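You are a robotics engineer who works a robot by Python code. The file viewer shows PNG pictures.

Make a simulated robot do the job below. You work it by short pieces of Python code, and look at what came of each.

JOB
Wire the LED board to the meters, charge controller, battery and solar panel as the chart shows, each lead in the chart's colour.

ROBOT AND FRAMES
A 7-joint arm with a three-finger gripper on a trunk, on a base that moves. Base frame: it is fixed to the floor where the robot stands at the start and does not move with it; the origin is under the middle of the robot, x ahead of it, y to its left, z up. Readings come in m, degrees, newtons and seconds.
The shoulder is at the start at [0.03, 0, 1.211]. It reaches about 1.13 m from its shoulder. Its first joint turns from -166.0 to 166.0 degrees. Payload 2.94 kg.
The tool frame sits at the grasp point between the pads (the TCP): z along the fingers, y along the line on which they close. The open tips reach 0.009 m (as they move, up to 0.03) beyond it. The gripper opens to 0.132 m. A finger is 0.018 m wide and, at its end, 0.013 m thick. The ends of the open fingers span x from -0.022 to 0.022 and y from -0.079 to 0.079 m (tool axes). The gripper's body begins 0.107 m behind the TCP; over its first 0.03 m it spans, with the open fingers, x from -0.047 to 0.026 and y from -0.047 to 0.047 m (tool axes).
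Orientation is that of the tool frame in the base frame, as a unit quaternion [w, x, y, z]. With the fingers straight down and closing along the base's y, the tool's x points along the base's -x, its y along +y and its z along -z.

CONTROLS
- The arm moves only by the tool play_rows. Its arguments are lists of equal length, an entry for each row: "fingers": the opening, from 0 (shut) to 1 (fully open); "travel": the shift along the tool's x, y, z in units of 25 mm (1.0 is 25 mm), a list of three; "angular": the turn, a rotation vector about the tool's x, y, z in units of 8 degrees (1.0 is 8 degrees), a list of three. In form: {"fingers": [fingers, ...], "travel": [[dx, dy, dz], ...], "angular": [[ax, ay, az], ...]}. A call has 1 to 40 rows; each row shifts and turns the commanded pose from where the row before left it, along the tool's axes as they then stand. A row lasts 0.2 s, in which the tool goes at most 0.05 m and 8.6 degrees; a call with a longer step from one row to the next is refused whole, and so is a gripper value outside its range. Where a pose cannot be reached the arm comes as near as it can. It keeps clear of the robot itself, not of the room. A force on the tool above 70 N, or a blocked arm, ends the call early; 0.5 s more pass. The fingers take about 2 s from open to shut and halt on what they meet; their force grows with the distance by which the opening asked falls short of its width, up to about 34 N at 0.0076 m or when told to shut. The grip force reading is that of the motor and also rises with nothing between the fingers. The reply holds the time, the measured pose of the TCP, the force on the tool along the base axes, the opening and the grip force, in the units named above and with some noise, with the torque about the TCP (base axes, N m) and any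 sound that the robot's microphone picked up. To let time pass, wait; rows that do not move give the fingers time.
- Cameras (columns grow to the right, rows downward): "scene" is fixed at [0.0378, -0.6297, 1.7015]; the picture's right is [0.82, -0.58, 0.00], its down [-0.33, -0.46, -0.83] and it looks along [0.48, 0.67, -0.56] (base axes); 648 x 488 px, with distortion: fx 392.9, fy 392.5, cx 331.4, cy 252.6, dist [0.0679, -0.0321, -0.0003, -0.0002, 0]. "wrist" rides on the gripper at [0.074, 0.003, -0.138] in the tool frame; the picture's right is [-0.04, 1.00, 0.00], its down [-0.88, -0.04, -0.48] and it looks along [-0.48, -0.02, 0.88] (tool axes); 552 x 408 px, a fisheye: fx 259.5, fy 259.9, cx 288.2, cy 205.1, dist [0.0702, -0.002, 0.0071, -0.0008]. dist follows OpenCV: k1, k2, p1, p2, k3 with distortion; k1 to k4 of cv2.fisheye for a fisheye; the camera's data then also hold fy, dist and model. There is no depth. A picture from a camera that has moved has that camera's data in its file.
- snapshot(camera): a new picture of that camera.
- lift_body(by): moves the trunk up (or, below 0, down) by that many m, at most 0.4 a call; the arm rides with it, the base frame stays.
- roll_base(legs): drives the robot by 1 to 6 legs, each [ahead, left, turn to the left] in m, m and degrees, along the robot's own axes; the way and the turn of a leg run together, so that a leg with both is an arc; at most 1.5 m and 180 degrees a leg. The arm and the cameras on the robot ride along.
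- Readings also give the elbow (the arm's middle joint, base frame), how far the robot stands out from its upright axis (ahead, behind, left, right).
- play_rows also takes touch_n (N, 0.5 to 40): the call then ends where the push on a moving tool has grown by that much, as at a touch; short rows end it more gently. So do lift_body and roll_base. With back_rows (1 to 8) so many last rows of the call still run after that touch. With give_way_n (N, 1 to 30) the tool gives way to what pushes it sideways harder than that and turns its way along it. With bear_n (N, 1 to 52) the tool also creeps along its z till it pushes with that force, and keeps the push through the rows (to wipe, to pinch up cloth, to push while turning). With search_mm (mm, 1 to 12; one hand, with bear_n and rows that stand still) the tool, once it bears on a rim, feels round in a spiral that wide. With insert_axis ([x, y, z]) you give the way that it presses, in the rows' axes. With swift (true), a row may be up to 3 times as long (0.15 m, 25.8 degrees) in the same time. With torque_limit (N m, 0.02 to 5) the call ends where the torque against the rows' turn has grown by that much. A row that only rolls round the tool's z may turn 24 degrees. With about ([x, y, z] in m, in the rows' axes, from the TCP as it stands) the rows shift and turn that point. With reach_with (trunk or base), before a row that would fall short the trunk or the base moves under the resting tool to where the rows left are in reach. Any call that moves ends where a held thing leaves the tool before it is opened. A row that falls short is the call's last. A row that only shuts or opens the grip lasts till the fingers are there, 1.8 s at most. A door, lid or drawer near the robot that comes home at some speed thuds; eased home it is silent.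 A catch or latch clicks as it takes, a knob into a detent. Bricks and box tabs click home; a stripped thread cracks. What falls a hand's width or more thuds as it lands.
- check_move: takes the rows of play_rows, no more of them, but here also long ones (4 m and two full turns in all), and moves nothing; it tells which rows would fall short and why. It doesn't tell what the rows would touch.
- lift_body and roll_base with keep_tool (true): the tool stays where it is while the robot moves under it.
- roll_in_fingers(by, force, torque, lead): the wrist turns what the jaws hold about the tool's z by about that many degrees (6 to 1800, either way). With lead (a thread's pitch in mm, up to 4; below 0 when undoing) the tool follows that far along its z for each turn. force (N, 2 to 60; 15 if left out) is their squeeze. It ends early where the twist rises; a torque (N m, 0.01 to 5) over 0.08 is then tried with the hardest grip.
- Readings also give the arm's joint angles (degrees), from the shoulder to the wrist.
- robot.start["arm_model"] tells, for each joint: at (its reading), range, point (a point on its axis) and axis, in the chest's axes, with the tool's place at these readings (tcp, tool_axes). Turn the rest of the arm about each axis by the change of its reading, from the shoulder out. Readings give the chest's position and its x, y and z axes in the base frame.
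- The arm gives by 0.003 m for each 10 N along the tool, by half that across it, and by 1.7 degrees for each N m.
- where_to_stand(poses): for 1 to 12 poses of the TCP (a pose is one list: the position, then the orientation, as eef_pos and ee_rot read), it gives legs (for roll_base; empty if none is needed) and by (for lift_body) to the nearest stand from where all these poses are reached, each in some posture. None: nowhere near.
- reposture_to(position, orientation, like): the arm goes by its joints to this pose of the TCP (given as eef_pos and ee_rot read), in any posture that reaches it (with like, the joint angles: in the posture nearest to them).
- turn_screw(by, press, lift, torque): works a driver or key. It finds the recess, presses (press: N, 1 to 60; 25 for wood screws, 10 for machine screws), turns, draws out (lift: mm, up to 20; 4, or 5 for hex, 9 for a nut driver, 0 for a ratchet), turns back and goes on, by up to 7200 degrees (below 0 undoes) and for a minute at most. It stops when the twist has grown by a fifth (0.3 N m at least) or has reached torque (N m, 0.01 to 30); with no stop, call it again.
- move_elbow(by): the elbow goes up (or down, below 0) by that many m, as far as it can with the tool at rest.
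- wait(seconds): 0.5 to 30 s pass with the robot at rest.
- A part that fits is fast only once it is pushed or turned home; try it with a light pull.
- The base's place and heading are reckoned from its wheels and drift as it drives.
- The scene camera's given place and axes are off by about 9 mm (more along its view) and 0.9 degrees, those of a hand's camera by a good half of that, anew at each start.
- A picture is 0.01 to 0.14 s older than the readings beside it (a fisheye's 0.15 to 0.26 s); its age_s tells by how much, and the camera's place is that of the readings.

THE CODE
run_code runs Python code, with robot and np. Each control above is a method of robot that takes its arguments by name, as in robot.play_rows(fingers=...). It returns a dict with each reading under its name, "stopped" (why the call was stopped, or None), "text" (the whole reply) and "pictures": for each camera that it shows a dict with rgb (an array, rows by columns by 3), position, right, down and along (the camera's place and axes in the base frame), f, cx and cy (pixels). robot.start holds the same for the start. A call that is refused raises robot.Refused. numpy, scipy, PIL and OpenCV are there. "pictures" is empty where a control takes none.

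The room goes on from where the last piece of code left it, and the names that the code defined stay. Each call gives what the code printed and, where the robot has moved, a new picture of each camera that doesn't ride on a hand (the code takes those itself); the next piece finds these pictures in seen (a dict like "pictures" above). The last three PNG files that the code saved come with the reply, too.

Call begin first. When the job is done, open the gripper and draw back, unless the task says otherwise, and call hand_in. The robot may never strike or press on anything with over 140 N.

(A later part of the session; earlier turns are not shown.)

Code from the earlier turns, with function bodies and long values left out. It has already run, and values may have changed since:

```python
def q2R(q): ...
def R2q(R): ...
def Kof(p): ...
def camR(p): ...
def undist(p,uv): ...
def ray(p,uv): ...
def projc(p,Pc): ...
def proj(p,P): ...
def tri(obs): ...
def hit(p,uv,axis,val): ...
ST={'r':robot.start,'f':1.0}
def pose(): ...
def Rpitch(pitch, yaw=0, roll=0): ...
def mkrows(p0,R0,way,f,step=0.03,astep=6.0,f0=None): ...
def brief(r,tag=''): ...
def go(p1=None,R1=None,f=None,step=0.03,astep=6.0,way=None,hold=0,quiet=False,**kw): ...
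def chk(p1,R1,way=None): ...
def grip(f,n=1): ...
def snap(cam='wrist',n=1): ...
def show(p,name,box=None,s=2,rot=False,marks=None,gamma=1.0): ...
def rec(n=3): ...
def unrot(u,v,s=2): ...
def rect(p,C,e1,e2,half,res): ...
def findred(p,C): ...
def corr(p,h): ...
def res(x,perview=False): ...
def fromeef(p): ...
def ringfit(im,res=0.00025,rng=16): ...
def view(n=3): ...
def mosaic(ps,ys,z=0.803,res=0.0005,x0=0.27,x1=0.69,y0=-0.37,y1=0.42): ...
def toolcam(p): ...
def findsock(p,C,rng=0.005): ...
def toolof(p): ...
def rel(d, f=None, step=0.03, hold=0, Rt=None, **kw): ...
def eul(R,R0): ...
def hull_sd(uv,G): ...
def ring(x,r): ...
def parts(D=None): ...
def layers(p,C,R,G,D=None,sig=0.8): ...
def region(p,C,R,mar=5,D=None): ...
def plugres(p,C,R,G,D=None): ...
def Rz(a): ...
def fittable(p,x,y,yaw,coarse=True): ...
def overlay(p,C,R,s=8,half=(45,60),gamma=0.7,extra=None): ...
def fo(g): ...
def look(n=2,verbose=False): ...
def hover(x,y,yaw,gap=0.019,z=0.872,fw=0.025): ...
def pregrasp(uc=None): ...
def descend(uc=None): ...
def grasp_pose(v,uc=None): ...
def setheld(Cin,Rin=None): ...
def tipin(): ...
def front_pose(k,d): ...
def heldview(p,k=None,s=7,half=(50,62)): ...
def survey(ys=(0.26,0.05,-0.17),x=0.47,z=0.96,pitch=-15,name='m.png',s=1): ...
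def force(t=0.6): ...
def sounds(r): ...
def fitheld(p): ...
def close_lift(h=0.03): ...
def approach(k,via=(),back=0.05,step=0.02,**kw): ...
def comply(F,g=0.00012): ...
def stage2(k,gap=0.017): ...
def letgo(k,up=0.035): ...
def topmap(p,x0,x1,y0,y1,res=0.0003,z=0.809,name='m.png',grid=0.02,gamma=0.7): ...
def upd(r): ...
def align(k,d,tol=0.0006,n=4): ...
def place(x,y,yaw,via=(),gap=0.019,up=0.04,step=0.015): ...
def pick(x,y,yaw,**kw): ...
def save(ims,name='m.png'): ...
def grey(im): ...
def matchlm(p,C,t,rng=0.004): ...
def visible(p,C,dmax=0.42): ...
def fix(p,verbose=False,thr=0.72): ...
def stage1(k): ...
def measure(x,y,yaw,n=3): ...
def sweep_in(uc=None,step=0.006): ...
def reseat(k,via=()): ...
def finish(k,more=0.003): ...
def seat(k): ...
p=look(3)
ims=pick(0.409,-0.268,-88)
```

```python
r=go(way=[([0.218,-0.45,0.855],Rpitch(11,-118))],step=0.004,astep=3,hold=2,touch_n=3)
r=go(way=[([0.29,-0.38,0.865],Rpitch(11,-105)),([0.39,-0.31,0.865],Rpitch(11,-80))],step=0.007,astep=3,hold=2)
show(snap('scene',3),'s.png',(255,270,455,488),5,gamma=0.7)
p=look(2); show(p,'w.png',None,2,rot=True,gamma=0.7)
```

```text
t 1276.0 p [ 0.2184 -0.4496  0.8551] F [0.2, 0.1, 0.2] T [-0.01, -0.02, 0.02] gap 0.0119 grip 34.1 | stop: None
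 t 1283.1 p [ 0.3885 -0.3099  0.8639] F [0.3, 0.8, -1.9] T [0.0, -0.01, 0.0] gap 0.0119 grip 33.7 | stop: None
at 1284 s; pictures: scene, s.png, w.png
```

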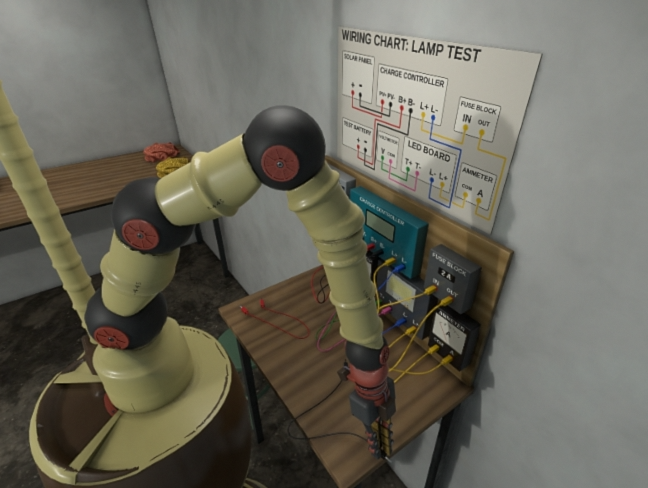

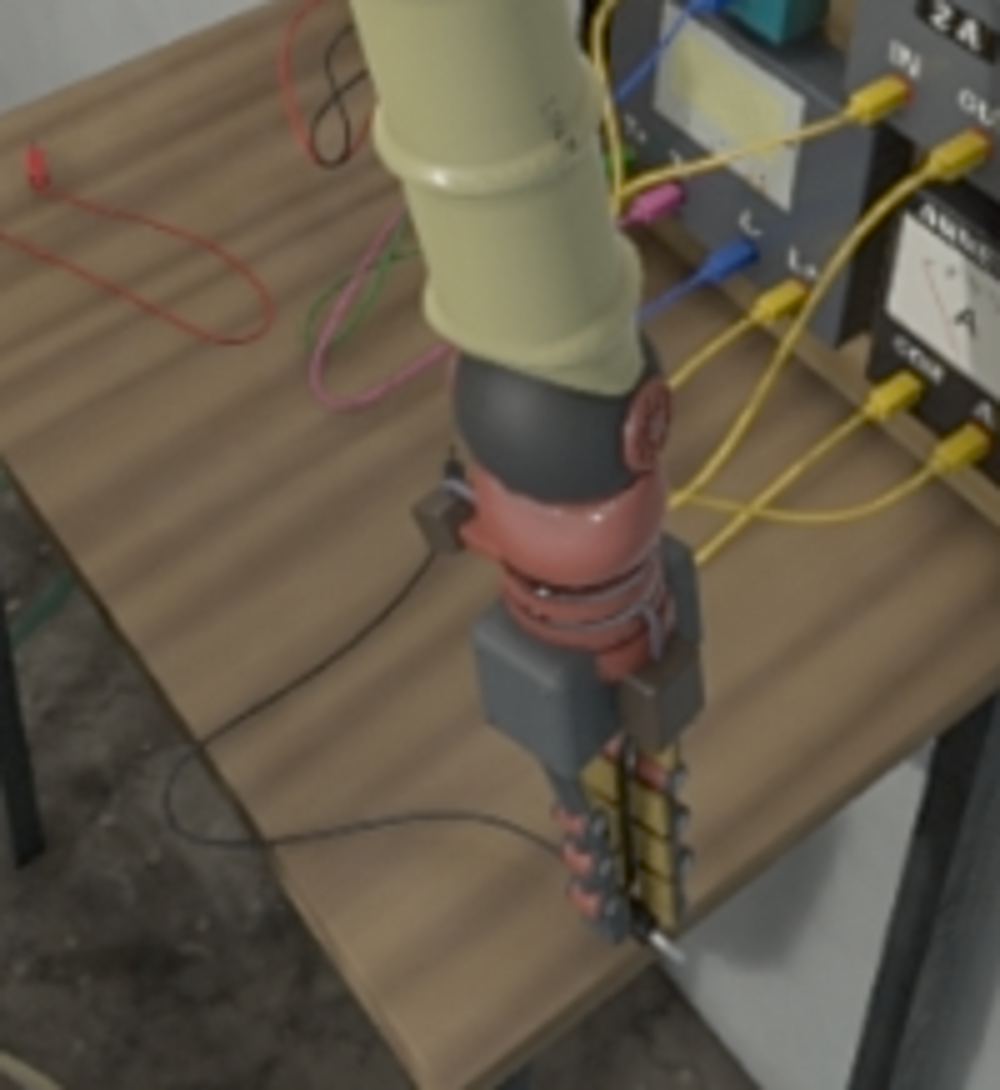

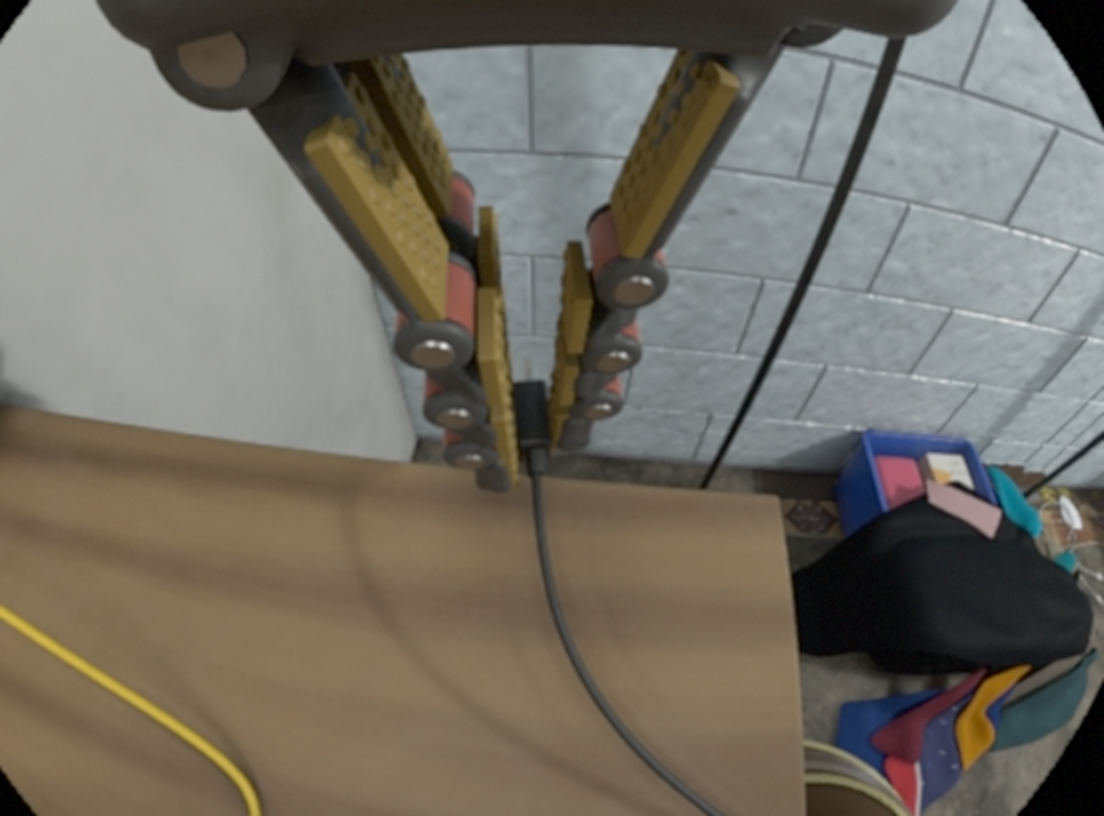

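```python
out=place(0.42,-0.275,-62,via=[[0.41,-0.285,0.86,-68]])
r=go(way=[([0.405,-0.25,0.93],Rpitch(11,-55)),([0.40,-0.16,0.96],Rpitch(11,0)),([0.42,-0.11,0.95],Rpitch(11,40))],hold=2)
p=look(3)
topmap(p,0.30,0.60,-0.25,0.1,res=0.0003,name='m.png')
show(snap('scene',3),'s.png',(255,270,455,488),5,gamma=0.7)
```

```text
t 1287.5 p [ 0.4175 -0.2668  0.8305] F [1.7, 0.0, 2.5] T [0.01, -0.07, -0.01] gap 0.0119 grip 33.9 | stop: stopped in row 8: the force on the tool changed by as much as was asked; the commanded pose now lies on the row's line, as far along as the tool got
grip t 1288.5 p [ 0.4165 -0.2666  0.8322] F [-0.6, -0.4, 3.3] T [0.05, -0.01, 0.01] gap 0.019 grip 0.0 | stop: None
 t 1295.2 p [ 0.4214 -0.1094  0.9492] F [0.5, -0.5, -0.3] T [0.0, -0.02, 0.02] gap 0.0194 grip 0.0 | stop: None
map: x=0.6000-row*0.0003, y=0.0999-col*0.0003
at 1296 s; pictures: scene, m.png, s.png
```

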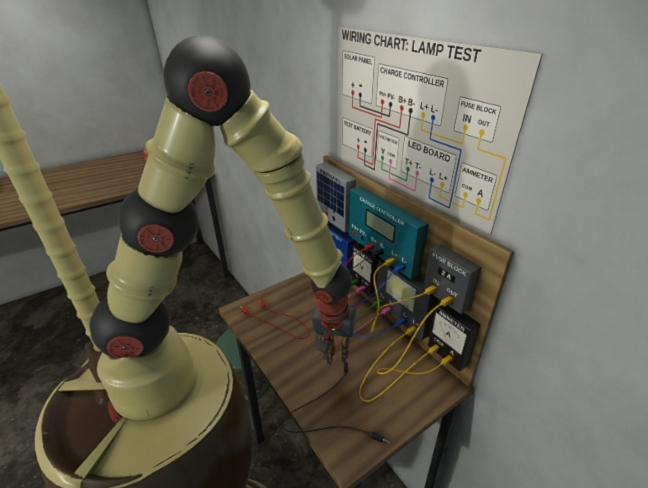

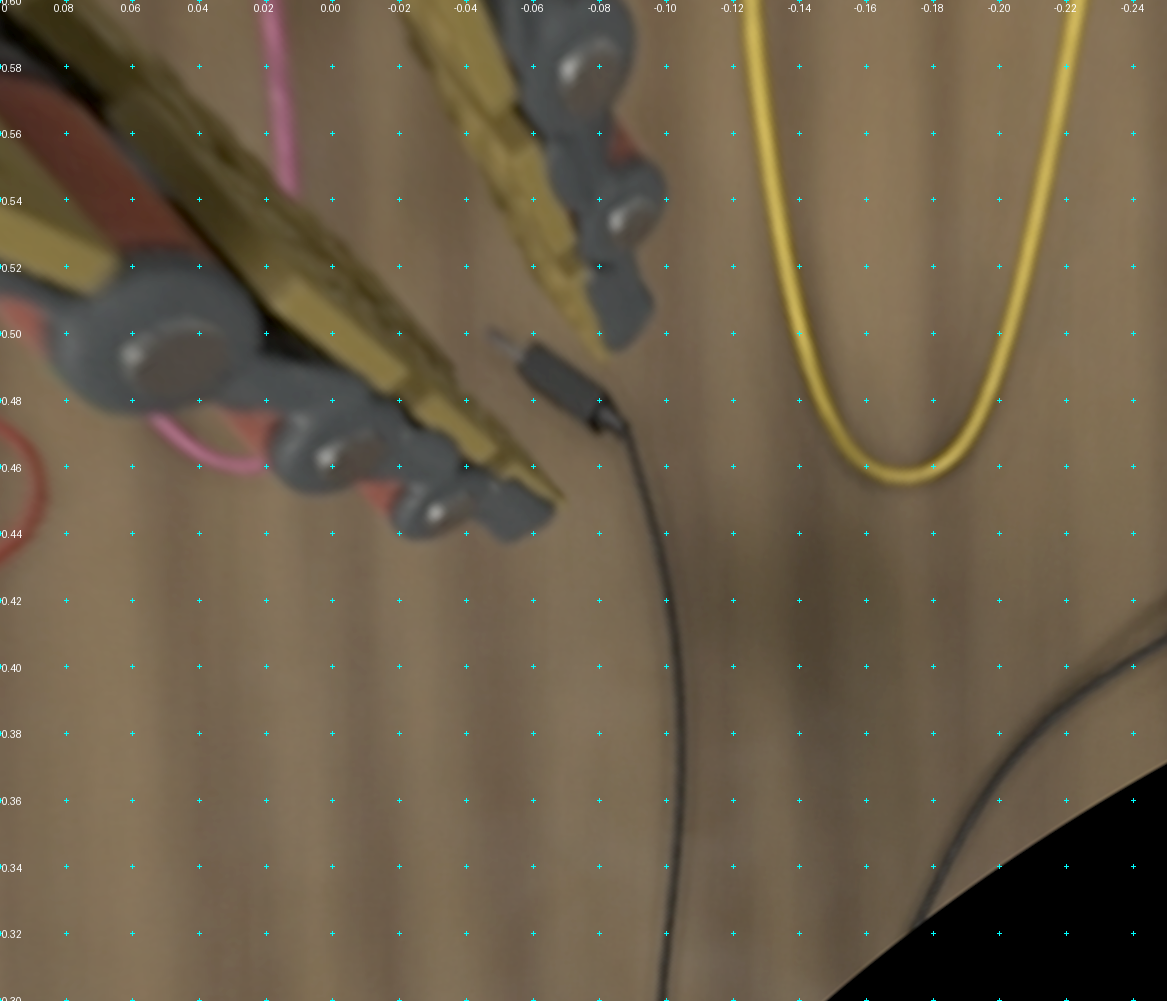

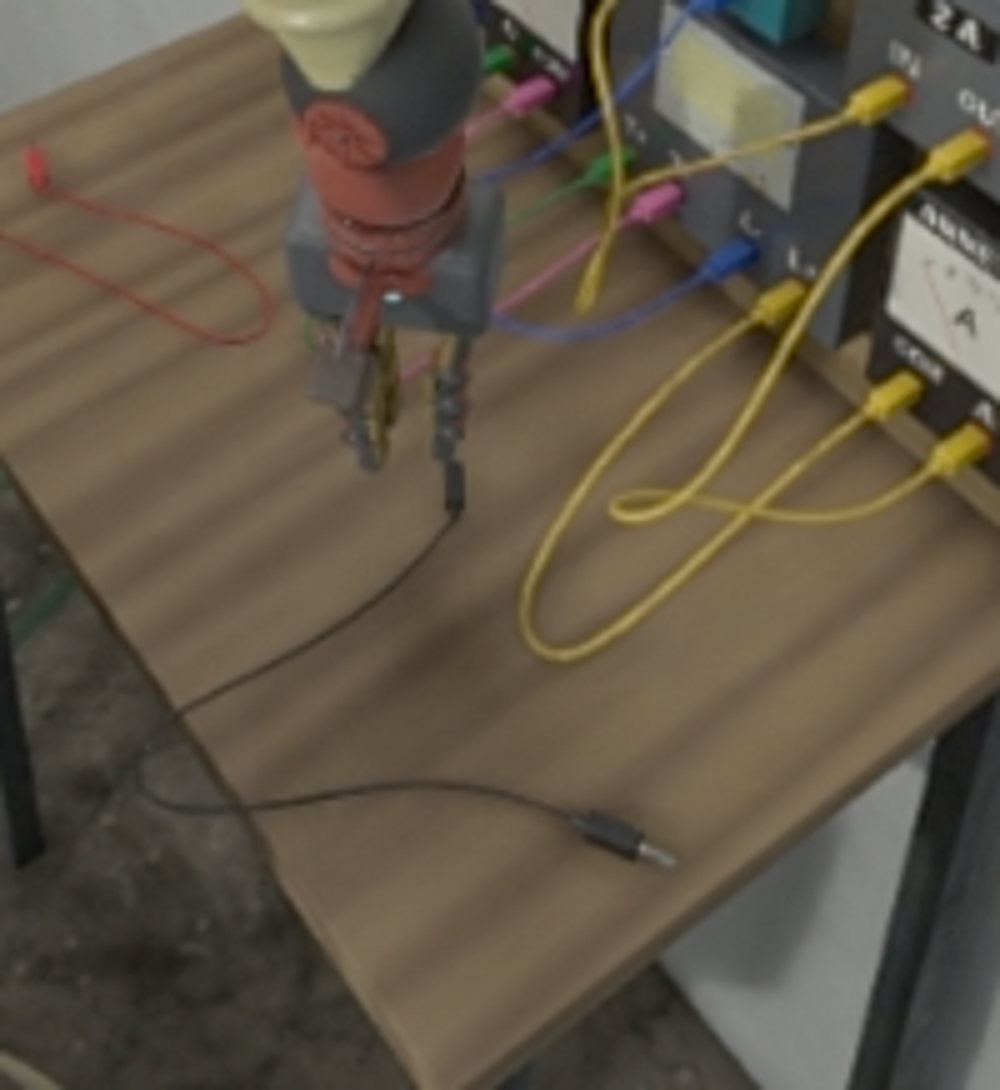

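```python
r=go([0.45,-0.10,0.90],Rpitch(11,54),step=0.02)
ims=pick(0.485,-0.069,54,fw=0.01)
print(ST['plug'], ST['r']['joint angles'])
if ims is not None: save(ims)
show(snap('scene',3),'s.png',(255,270,455,488),5,gamma=0.7)
```

```text
t 1296.7 p [ 0.4493 -0.0988  0.9007] F [0.1, -0.6, 0.2] T [0.01, 0.02, -0.03] gap 0.0194 grip 0.0 | stop: None
plug [ 0.4848 -0.0703 55.3992] rms 4.1 nfix 4
pregrasp err mm [-0.3 -0.8  0.3] nfix 3
 t 1304.7 p [ 0.4782 -0.0769  0.8339] F [0.5, 0.1, 0.8] T [0.03, 0.0, -0.01] gap 0.0194 grip 0.0 | stop: stopped in row 15: the force on the tool changed by as much as was asked; the commanded pose now lies on the row's line, as far along as the tool got
down err mm [ 1.3  0.1 -0.3] eef z 0.8339
grip t 1306.6 p [ 0.4778 -0.0771  0.834 ] F [0.5, -1.1, 0.4] T [-0.02, -0.01, -0.01] gap 0.0121 grip 34.2 | stop: None
held: du mm 0.5 rms 5.3 gap 0.0121
[ 0.4848 -0.0703 55.3992] [16.0, 39.7, 0.1, 130.1, 57.9, 12.3, -128.5]
at 1308 s; pictures: scene, m.png, s.png
```

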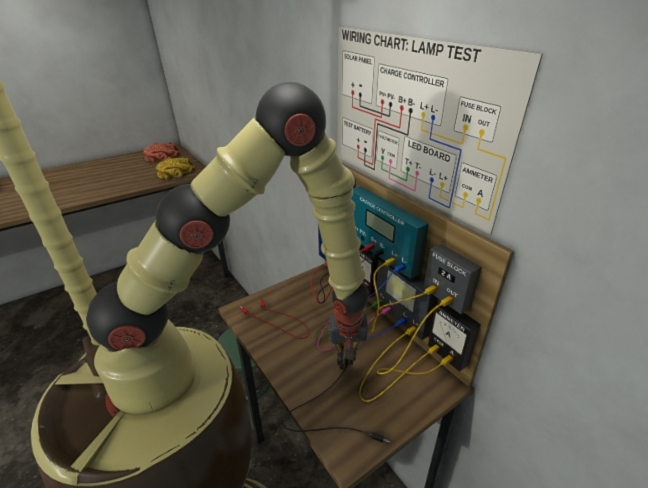

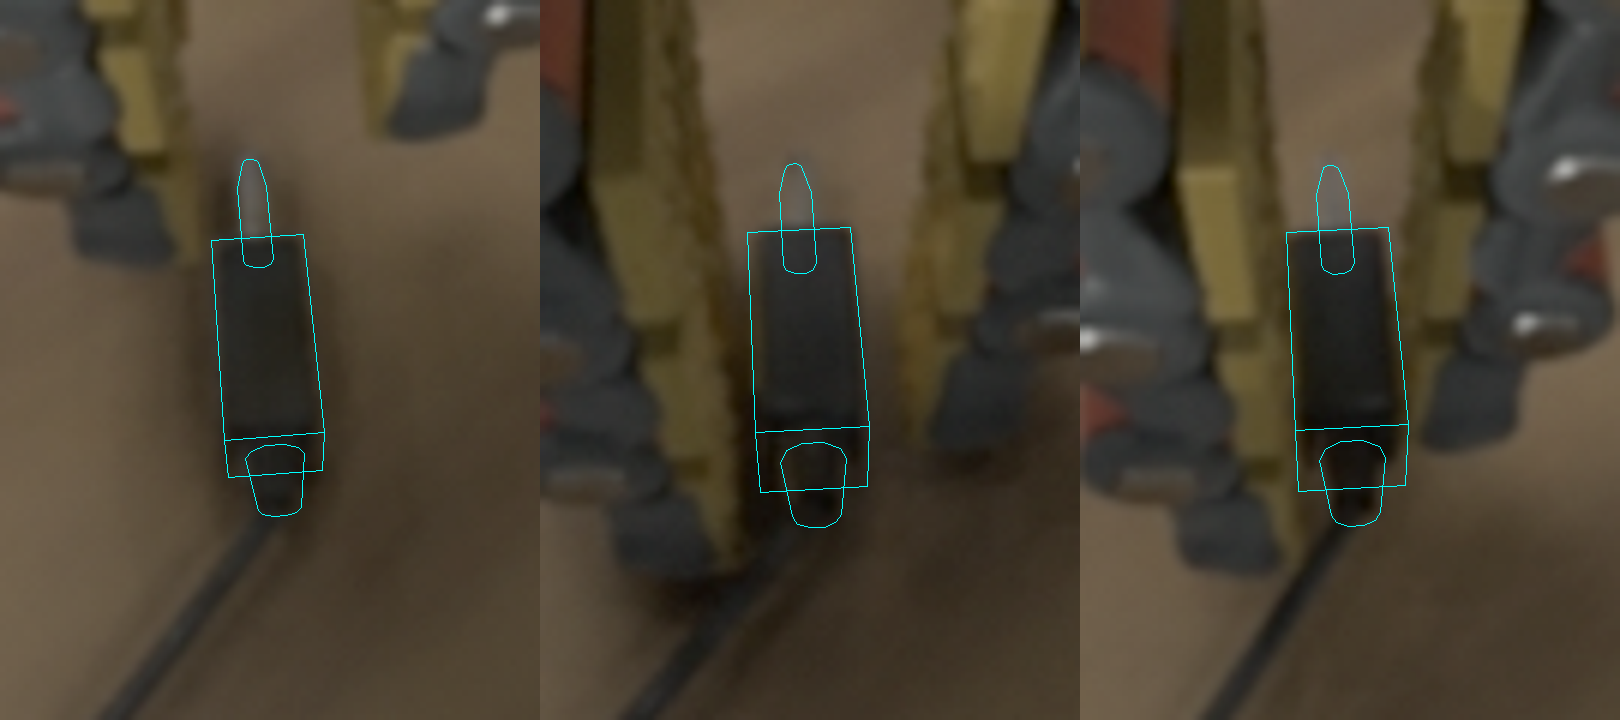

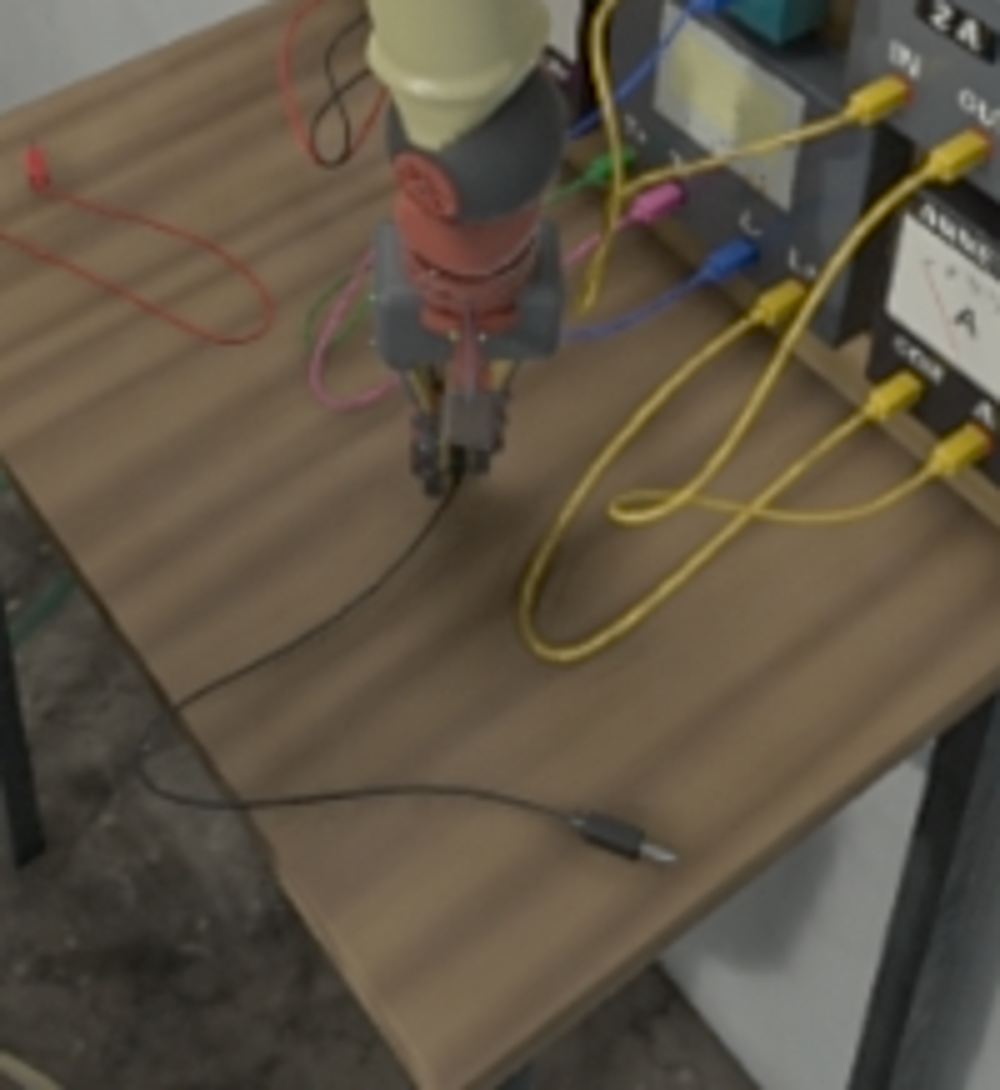

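```python
r=go(way=[([0.43,-0.05,0.875],Rpitch(11,50)),([0.40,0.06,0.885],Rpitch(11,55)),([0.39,0.15,0.89],Rpitch(11,60))],step=0.006,astep=3,hold=2)
show(snap('scene',3),'s1.png',(205,250,425,470),5,gamma=0.7)
r=go(way=[([0.39,0.29,0.895],Rpitch(11,65))],step=0.005,astep=3,hold=2)
print(ST['r']['joint angles'])
show(snap('scene',3),'s.png',(205,250,425,470),5,gamma=0.7)
```

```text
t 1319.0 p [0.3904 0.1505 0.8882] F [0.4, -0.9, -0.3] T [-0.01, 0.01, -0.03] gap 0.0121 grip 34.5 | stop: None
 t 1325.9 p [0.3891 0.2916 0.8955] F [-0.3, 0.2, -0.1] T [0.01, 0.0, -0.01] gap 0.0121 grip 33.1 | stop: None
[-36.0, 38.3, -6.3, 136.9, 73.2, 5.4, -101.6]
at 1326 s; pictures: scene, s1.png, s.png
```

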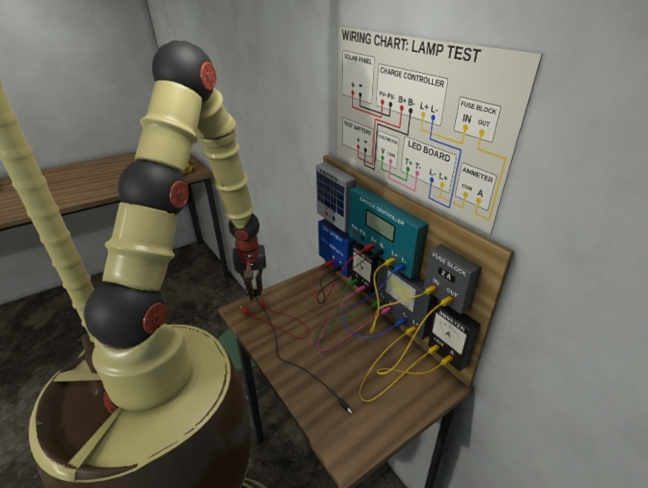

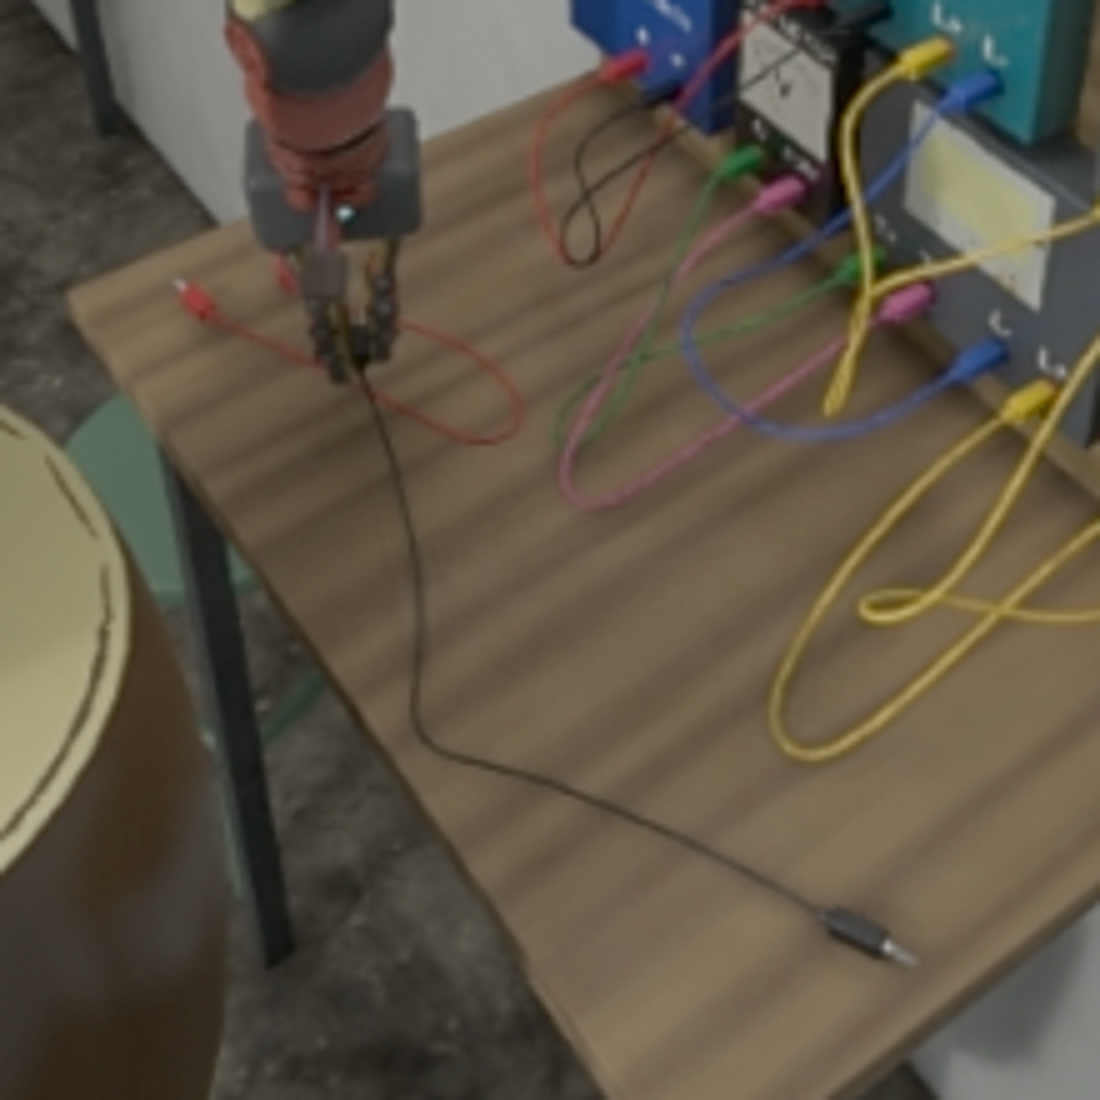

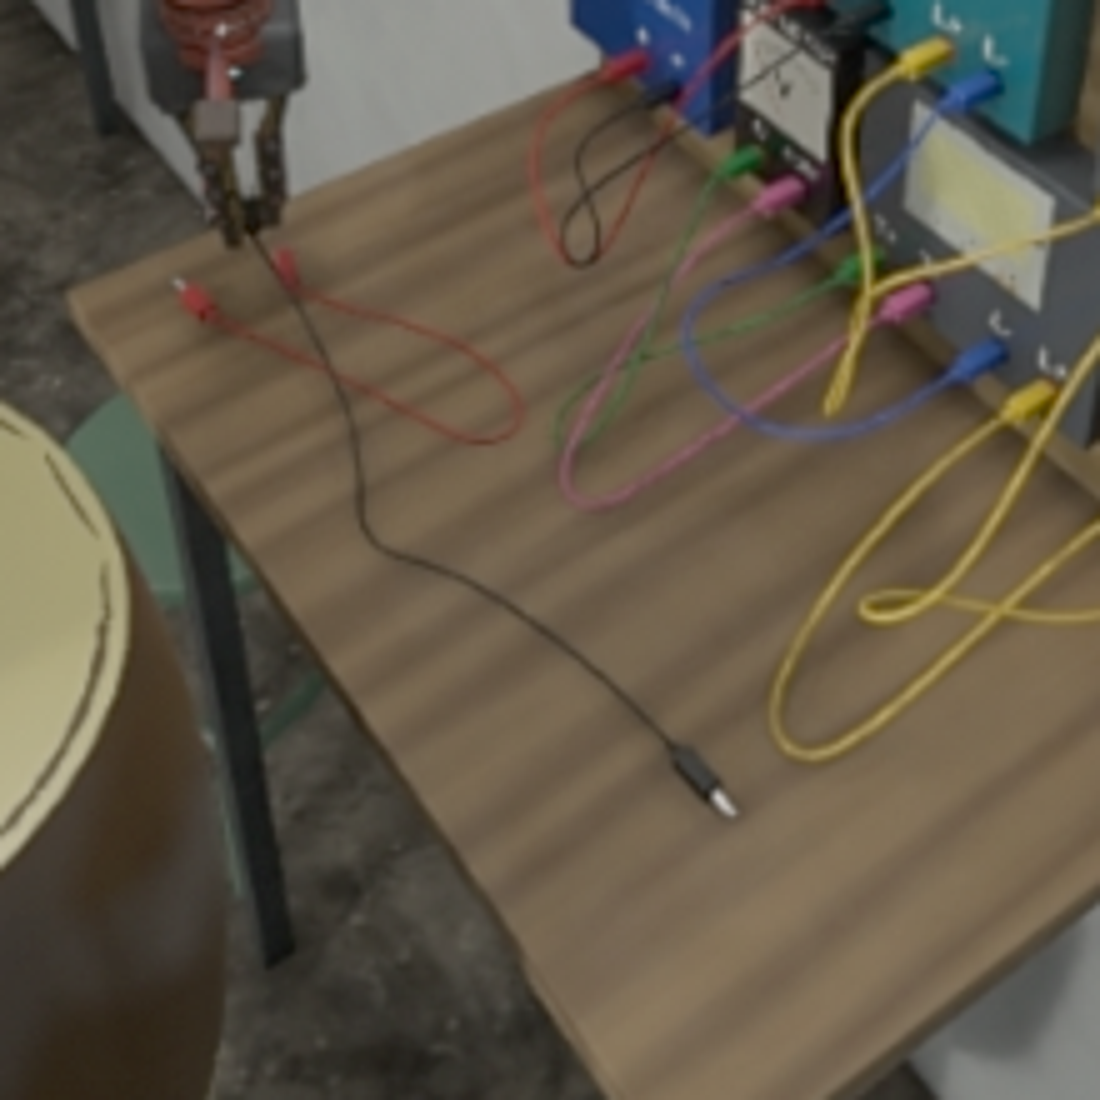

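```python
r=go(way=[([0.47,0.295,0.895],Rpitch(11,50)),([0.525,0.29,0.865],Rpitch(11,28))],step=0.006,astep=3,hold=2)
out=place(0.54,0.292,25)
print(ST['r']['joint angles'])
r=go(way=[([0.49,0.28,0.93],Rpitch(11,15)),([0.42,0.15,0.96],Rpitch(8,0)),([0.40,0.0,0.96],Rpitch(8,-35)),([0.40,-0.11,0.93],Rpitch(11,-80))],hold=2)
print(ST['r']['joint angles'])
p=look(3)
topmap(p,0.30,0.52,-0.28,-0.04,res=0.0003,name='m.png')
show(snap('scene',3),'s.png',(205,250,425,470),5,gamma=0.7)
```

```text
t 1332.1 p [0.5262 0.29   0.866 ] F [-0.4, 0.1, -0.5] T [-0.06, -0.02, 0.0] gap 0.0121 grip 34.5 | stop: None
 t 1335.0 p [0.5296 0.2892 0.8328] F [-0.4, -0.3, -0.6] T [0.01, -0.01, -0.01] gap 0.0121 grip 33.8 | stop: stopped in row 7: the force on the tool changed by as much as was asked; the commanded pose now lies on the row's line, as far along as the tool got
grip t 1336.0 p [0.5299 0.2891 0.8325] F [-0.3, -1.5, 0.7] T [-0.02, 0.01, 0.03] gap 0.0188 grip 0.1 | stop: None
[-30.4, 48.3, -9.4, 121.1, -6.2, 9.1, 11.5]
 t 1343.3 p [ 0.3977 -0.1086  0.9304] F [0.4, 0.3, 0.1] T [0.01, 0.01, 0.0] gap 0.0195 grip 0.1 | stop: None
[9.3, 18.5, 8.7, 137.5, -43.0, 15.4, 112.7]
map: x=0.5201-row*0.0003, y=-0.0400-col*0.0003
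at 1344 s; pictures: scene, m.png, s.png
```

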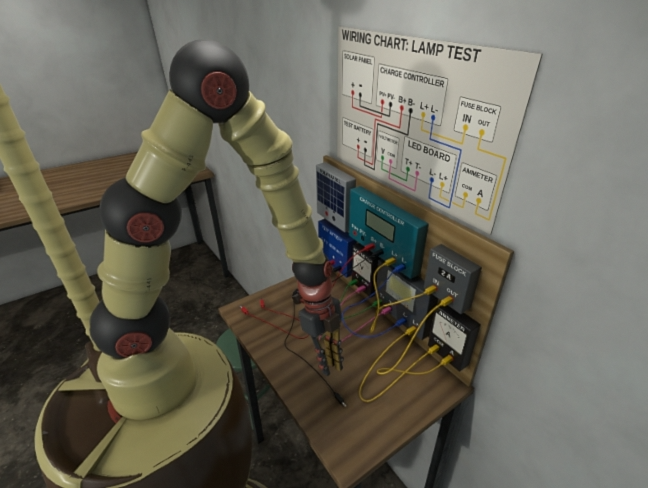

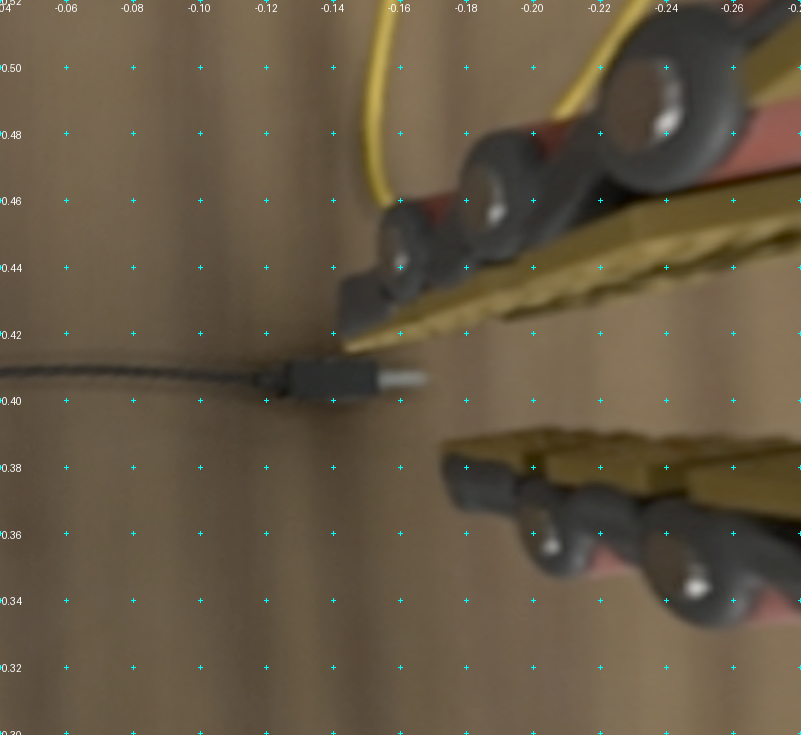

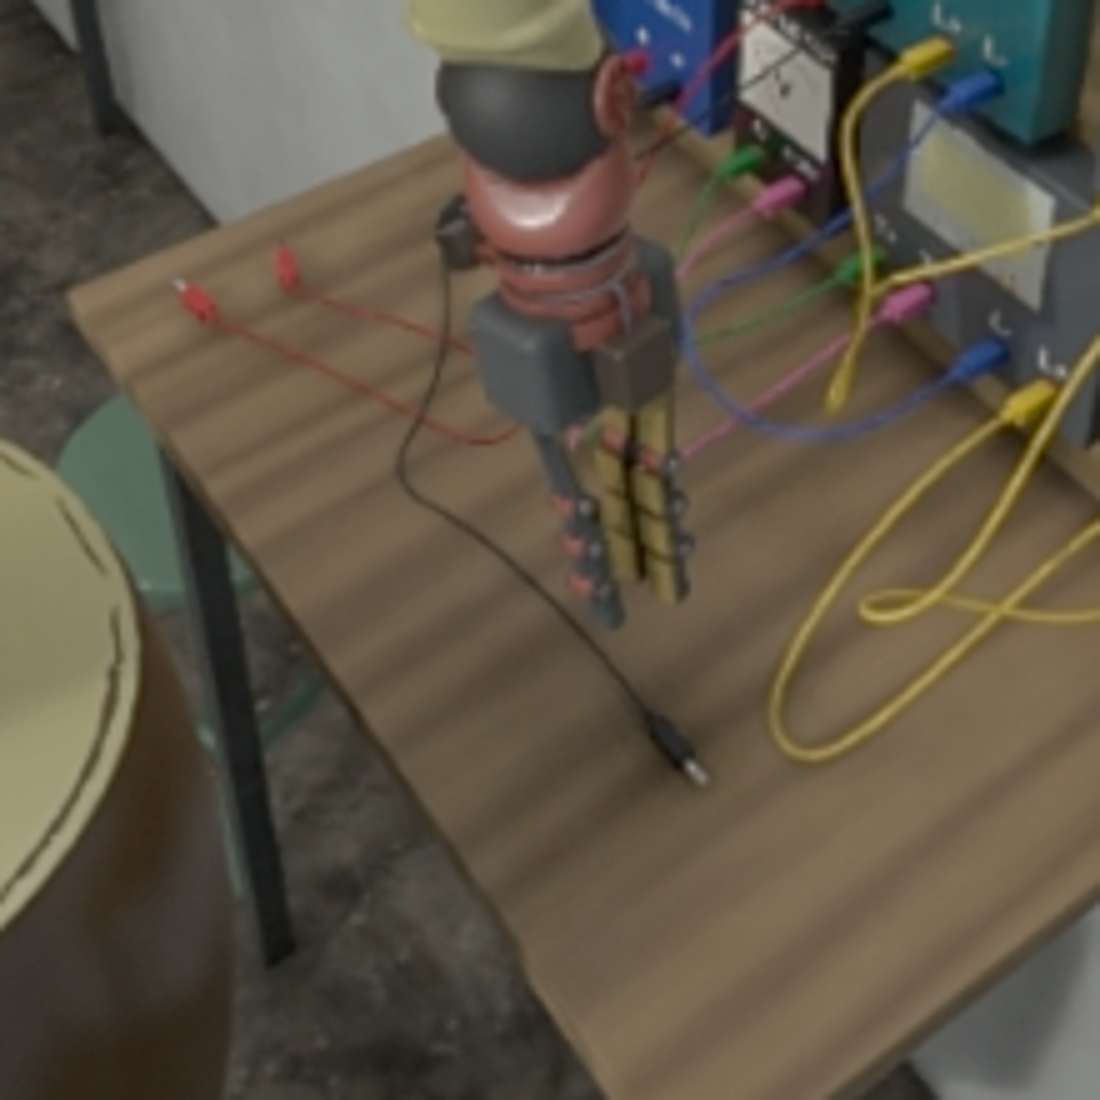

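```python
ims=pick(0.407,-0.139,-90)
print(ST['plug'], ST['r']['joint angles'])
if ims is not None: save(ims)
```

```text
plug [  0.4082  -0.1366 -91.0367] rms 4.8 nfix 0
pregrasp err mm [-0.1 -1.   0. ] nfix 0
 t 1350.9 p [ 0.4099 -0.1281  0.8316] F [0.1, -1.0, 1.7] T [0.04, -0.03, -0.03] gap 0.0195 grip 0.0 | stop: stopped in row 16: the force on the tool changed by as much as was asked; the commanded pose now lies on the row's line, as far along as the tool got
down err mm [-1.  -0.7 -0. ] eef z 0.8316
grip t 1352.5 p [ 0.4096 -0.1283  0.8314] F [0.1, -0.4, 0.6] T [0.01, 0.01, 0.02] gap 0.0119 grip 34.2 | stop: None
held: du mm 0.0 rms 4.3 gap 0.0119
[  0.4082  -0.1366 -91.0367] [11.8, 24.0, 23.6, 124.4, -60.8, 12.0, 139.4]
at 1354 s; pictures: scene, m.png
```

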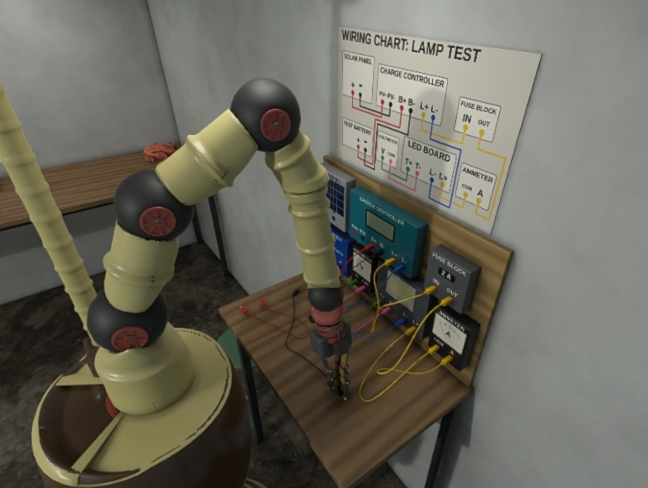

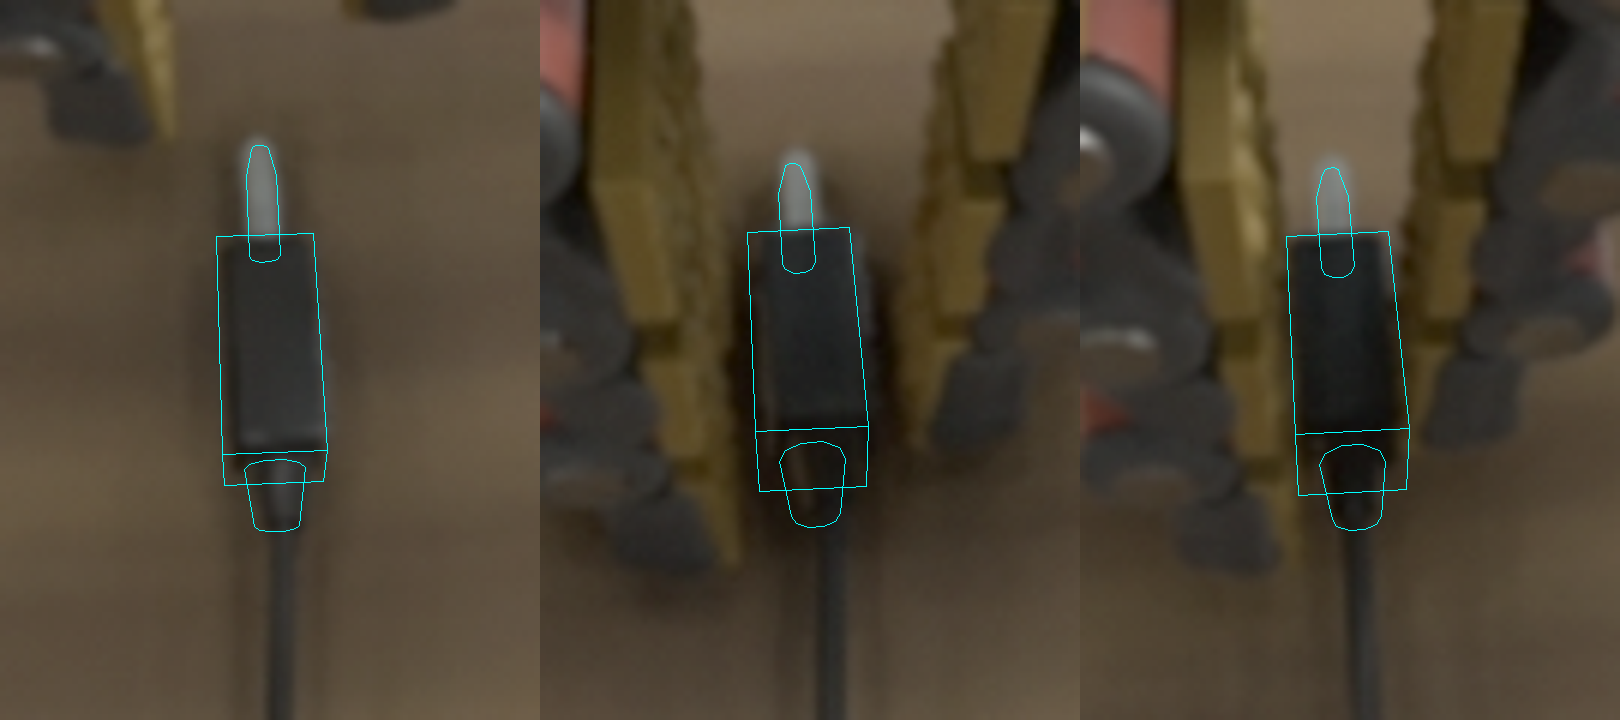

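```python
r=go(way=[([0.41,-0.08,0.93],Rpitch(11,-72)),([0.43,0.02,1.04],Rpitch(11,-40)),([0.50,0.09,1.105],Rpitch(11,-8)),([0.56,0.108,1.11],Rpitch(11,0))],step=0.012,astep=4)
a=approach('PV-',via=[[0.59,0.109,1.108]],back=0.02,step=0.012)
show(snap('scene',3),'s.png',(205,200,425,420),5,gamma=0.7)
save([a])
```

```text
t 1362.4 p [0.5558 0.1088 1.1102] F [-0.3, 0.3, -0.1] T [0.0, -0.04, 0.02] gap 0.0119 grip 34.1 | stop: None
  joints [-11.4, 26.6, -7.8, 112.7, -4.0, 37.2, 14.4] F [-0.1, -0.8, -0.3]
  align PV- tip err mm [5.9 0.1 0.8] deg [ 0.2  0.4 -0. ] nfix 33
  align PV- tip err mm [-0.4  0.1  0.1] deg [ 0.2  0.4 -0. ] nfix 30
at 1366 s; pictures: scene, s.png, m.png
```

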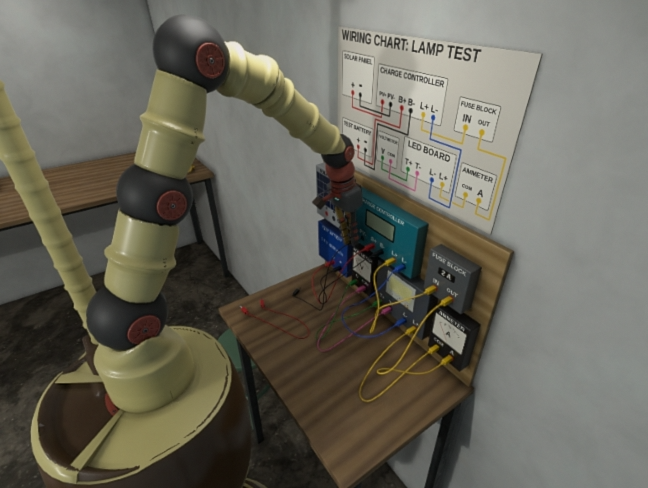

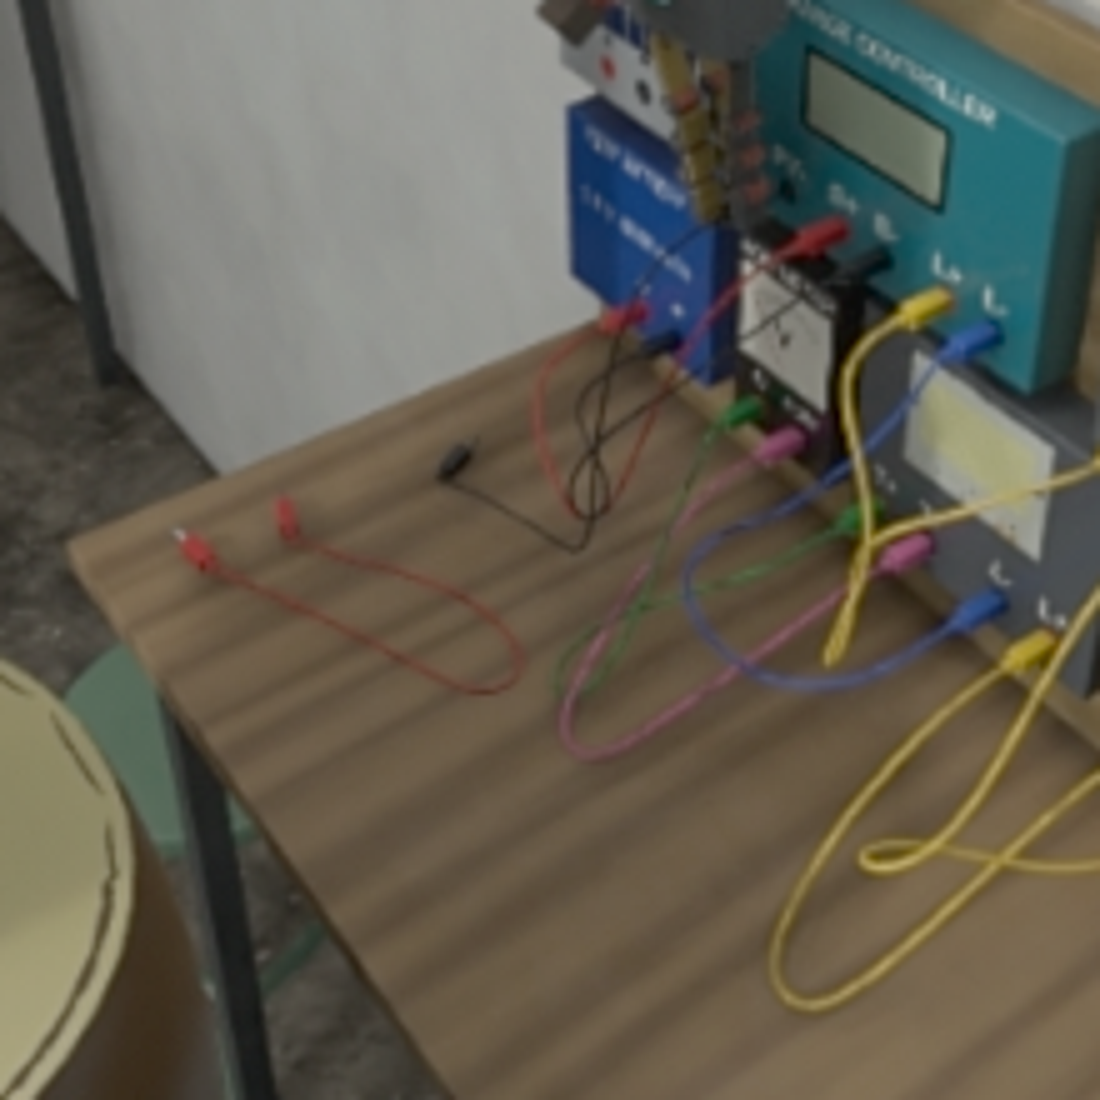

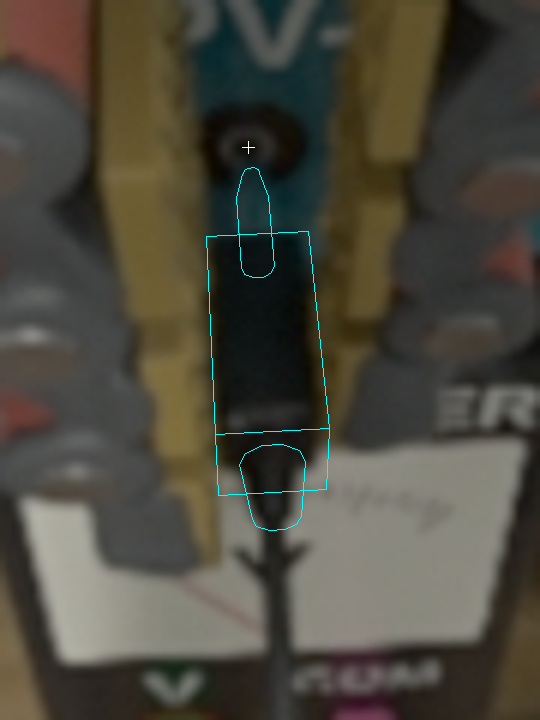

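```python
ok=seat('PV-'); print(ok)
if ok:
    r=go(way=[([0.60,0.11,1.16],Rpitch(11,0)),([0.53,0.28,1.12],Rpitch(11,5)),([0.50,0.30,0.95],Rpitch(11,15))],hold=2)
    p=look(3)
    topmap(p,0.40,0.62,0.14,0.38,res=0.0003,name='t.png')
show(snap('scene',3),'s.png',(205,200,425,420),5,gamma=0.7)
```

```text
stage1 [[0.2, 1.9, 0.9], [-1.6, 0.3, -0.5], [-1.1, -1.2, -0.3], [-1.7, -2.9, -0.2], [-3.8, 0.5, -1.1], [-7.0, 0.9, 0.3], [-10.9, 0.4, 1.2]] 
  depth mm [10.5  0.3 -0.2] nfix 34
grip t 1381.0 p [0.6478 0.1103 1.1025] F [0.9, 0.1, 0.1] T [0.01, 0.02, 0.01] gap 0.0168 grip 0.1 | stop: None
grip t 1383.2 p [0.6417 0.1098 1.0989] F [-0.3, -1.2, 0.3] T [-0.05, 0.0, 0.03] gap 0.012 grip 34.3 | stop: None
   HEARD snap t 1388.2
  stage2 [(-4.8, 0.6417), (-8.4, 0.6418), (-6.5, 0.6447), (-7.9, 0.6443), (-10.0, 0.6457), (-15.7, 0.6458), (-18.1, 0.6459)] F [-18.1  -0.2   3.9] 
  finger clearance mm 4.7 gap 0.012
grip t 1395.6 p [0.6424 0.1112 1.0988] F [-0.5, -1.2, 0.5] T [0.0, 0.0, 0.02] gap 0.0186 grip 0.0 | stop: None
True
 t 1401.2 p [0.5009 0.3004 0.9498] F [0.0, 0.2, 0.8] T [-0.04, 0.0, 0.0] gap 0.0186 grip 0.1 | stop: None
map: x=0.6201-row*0.0003, y=0.3800-col*0.0003
at 1402 s; pictures: scene, m.png, t.png, s.png
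```

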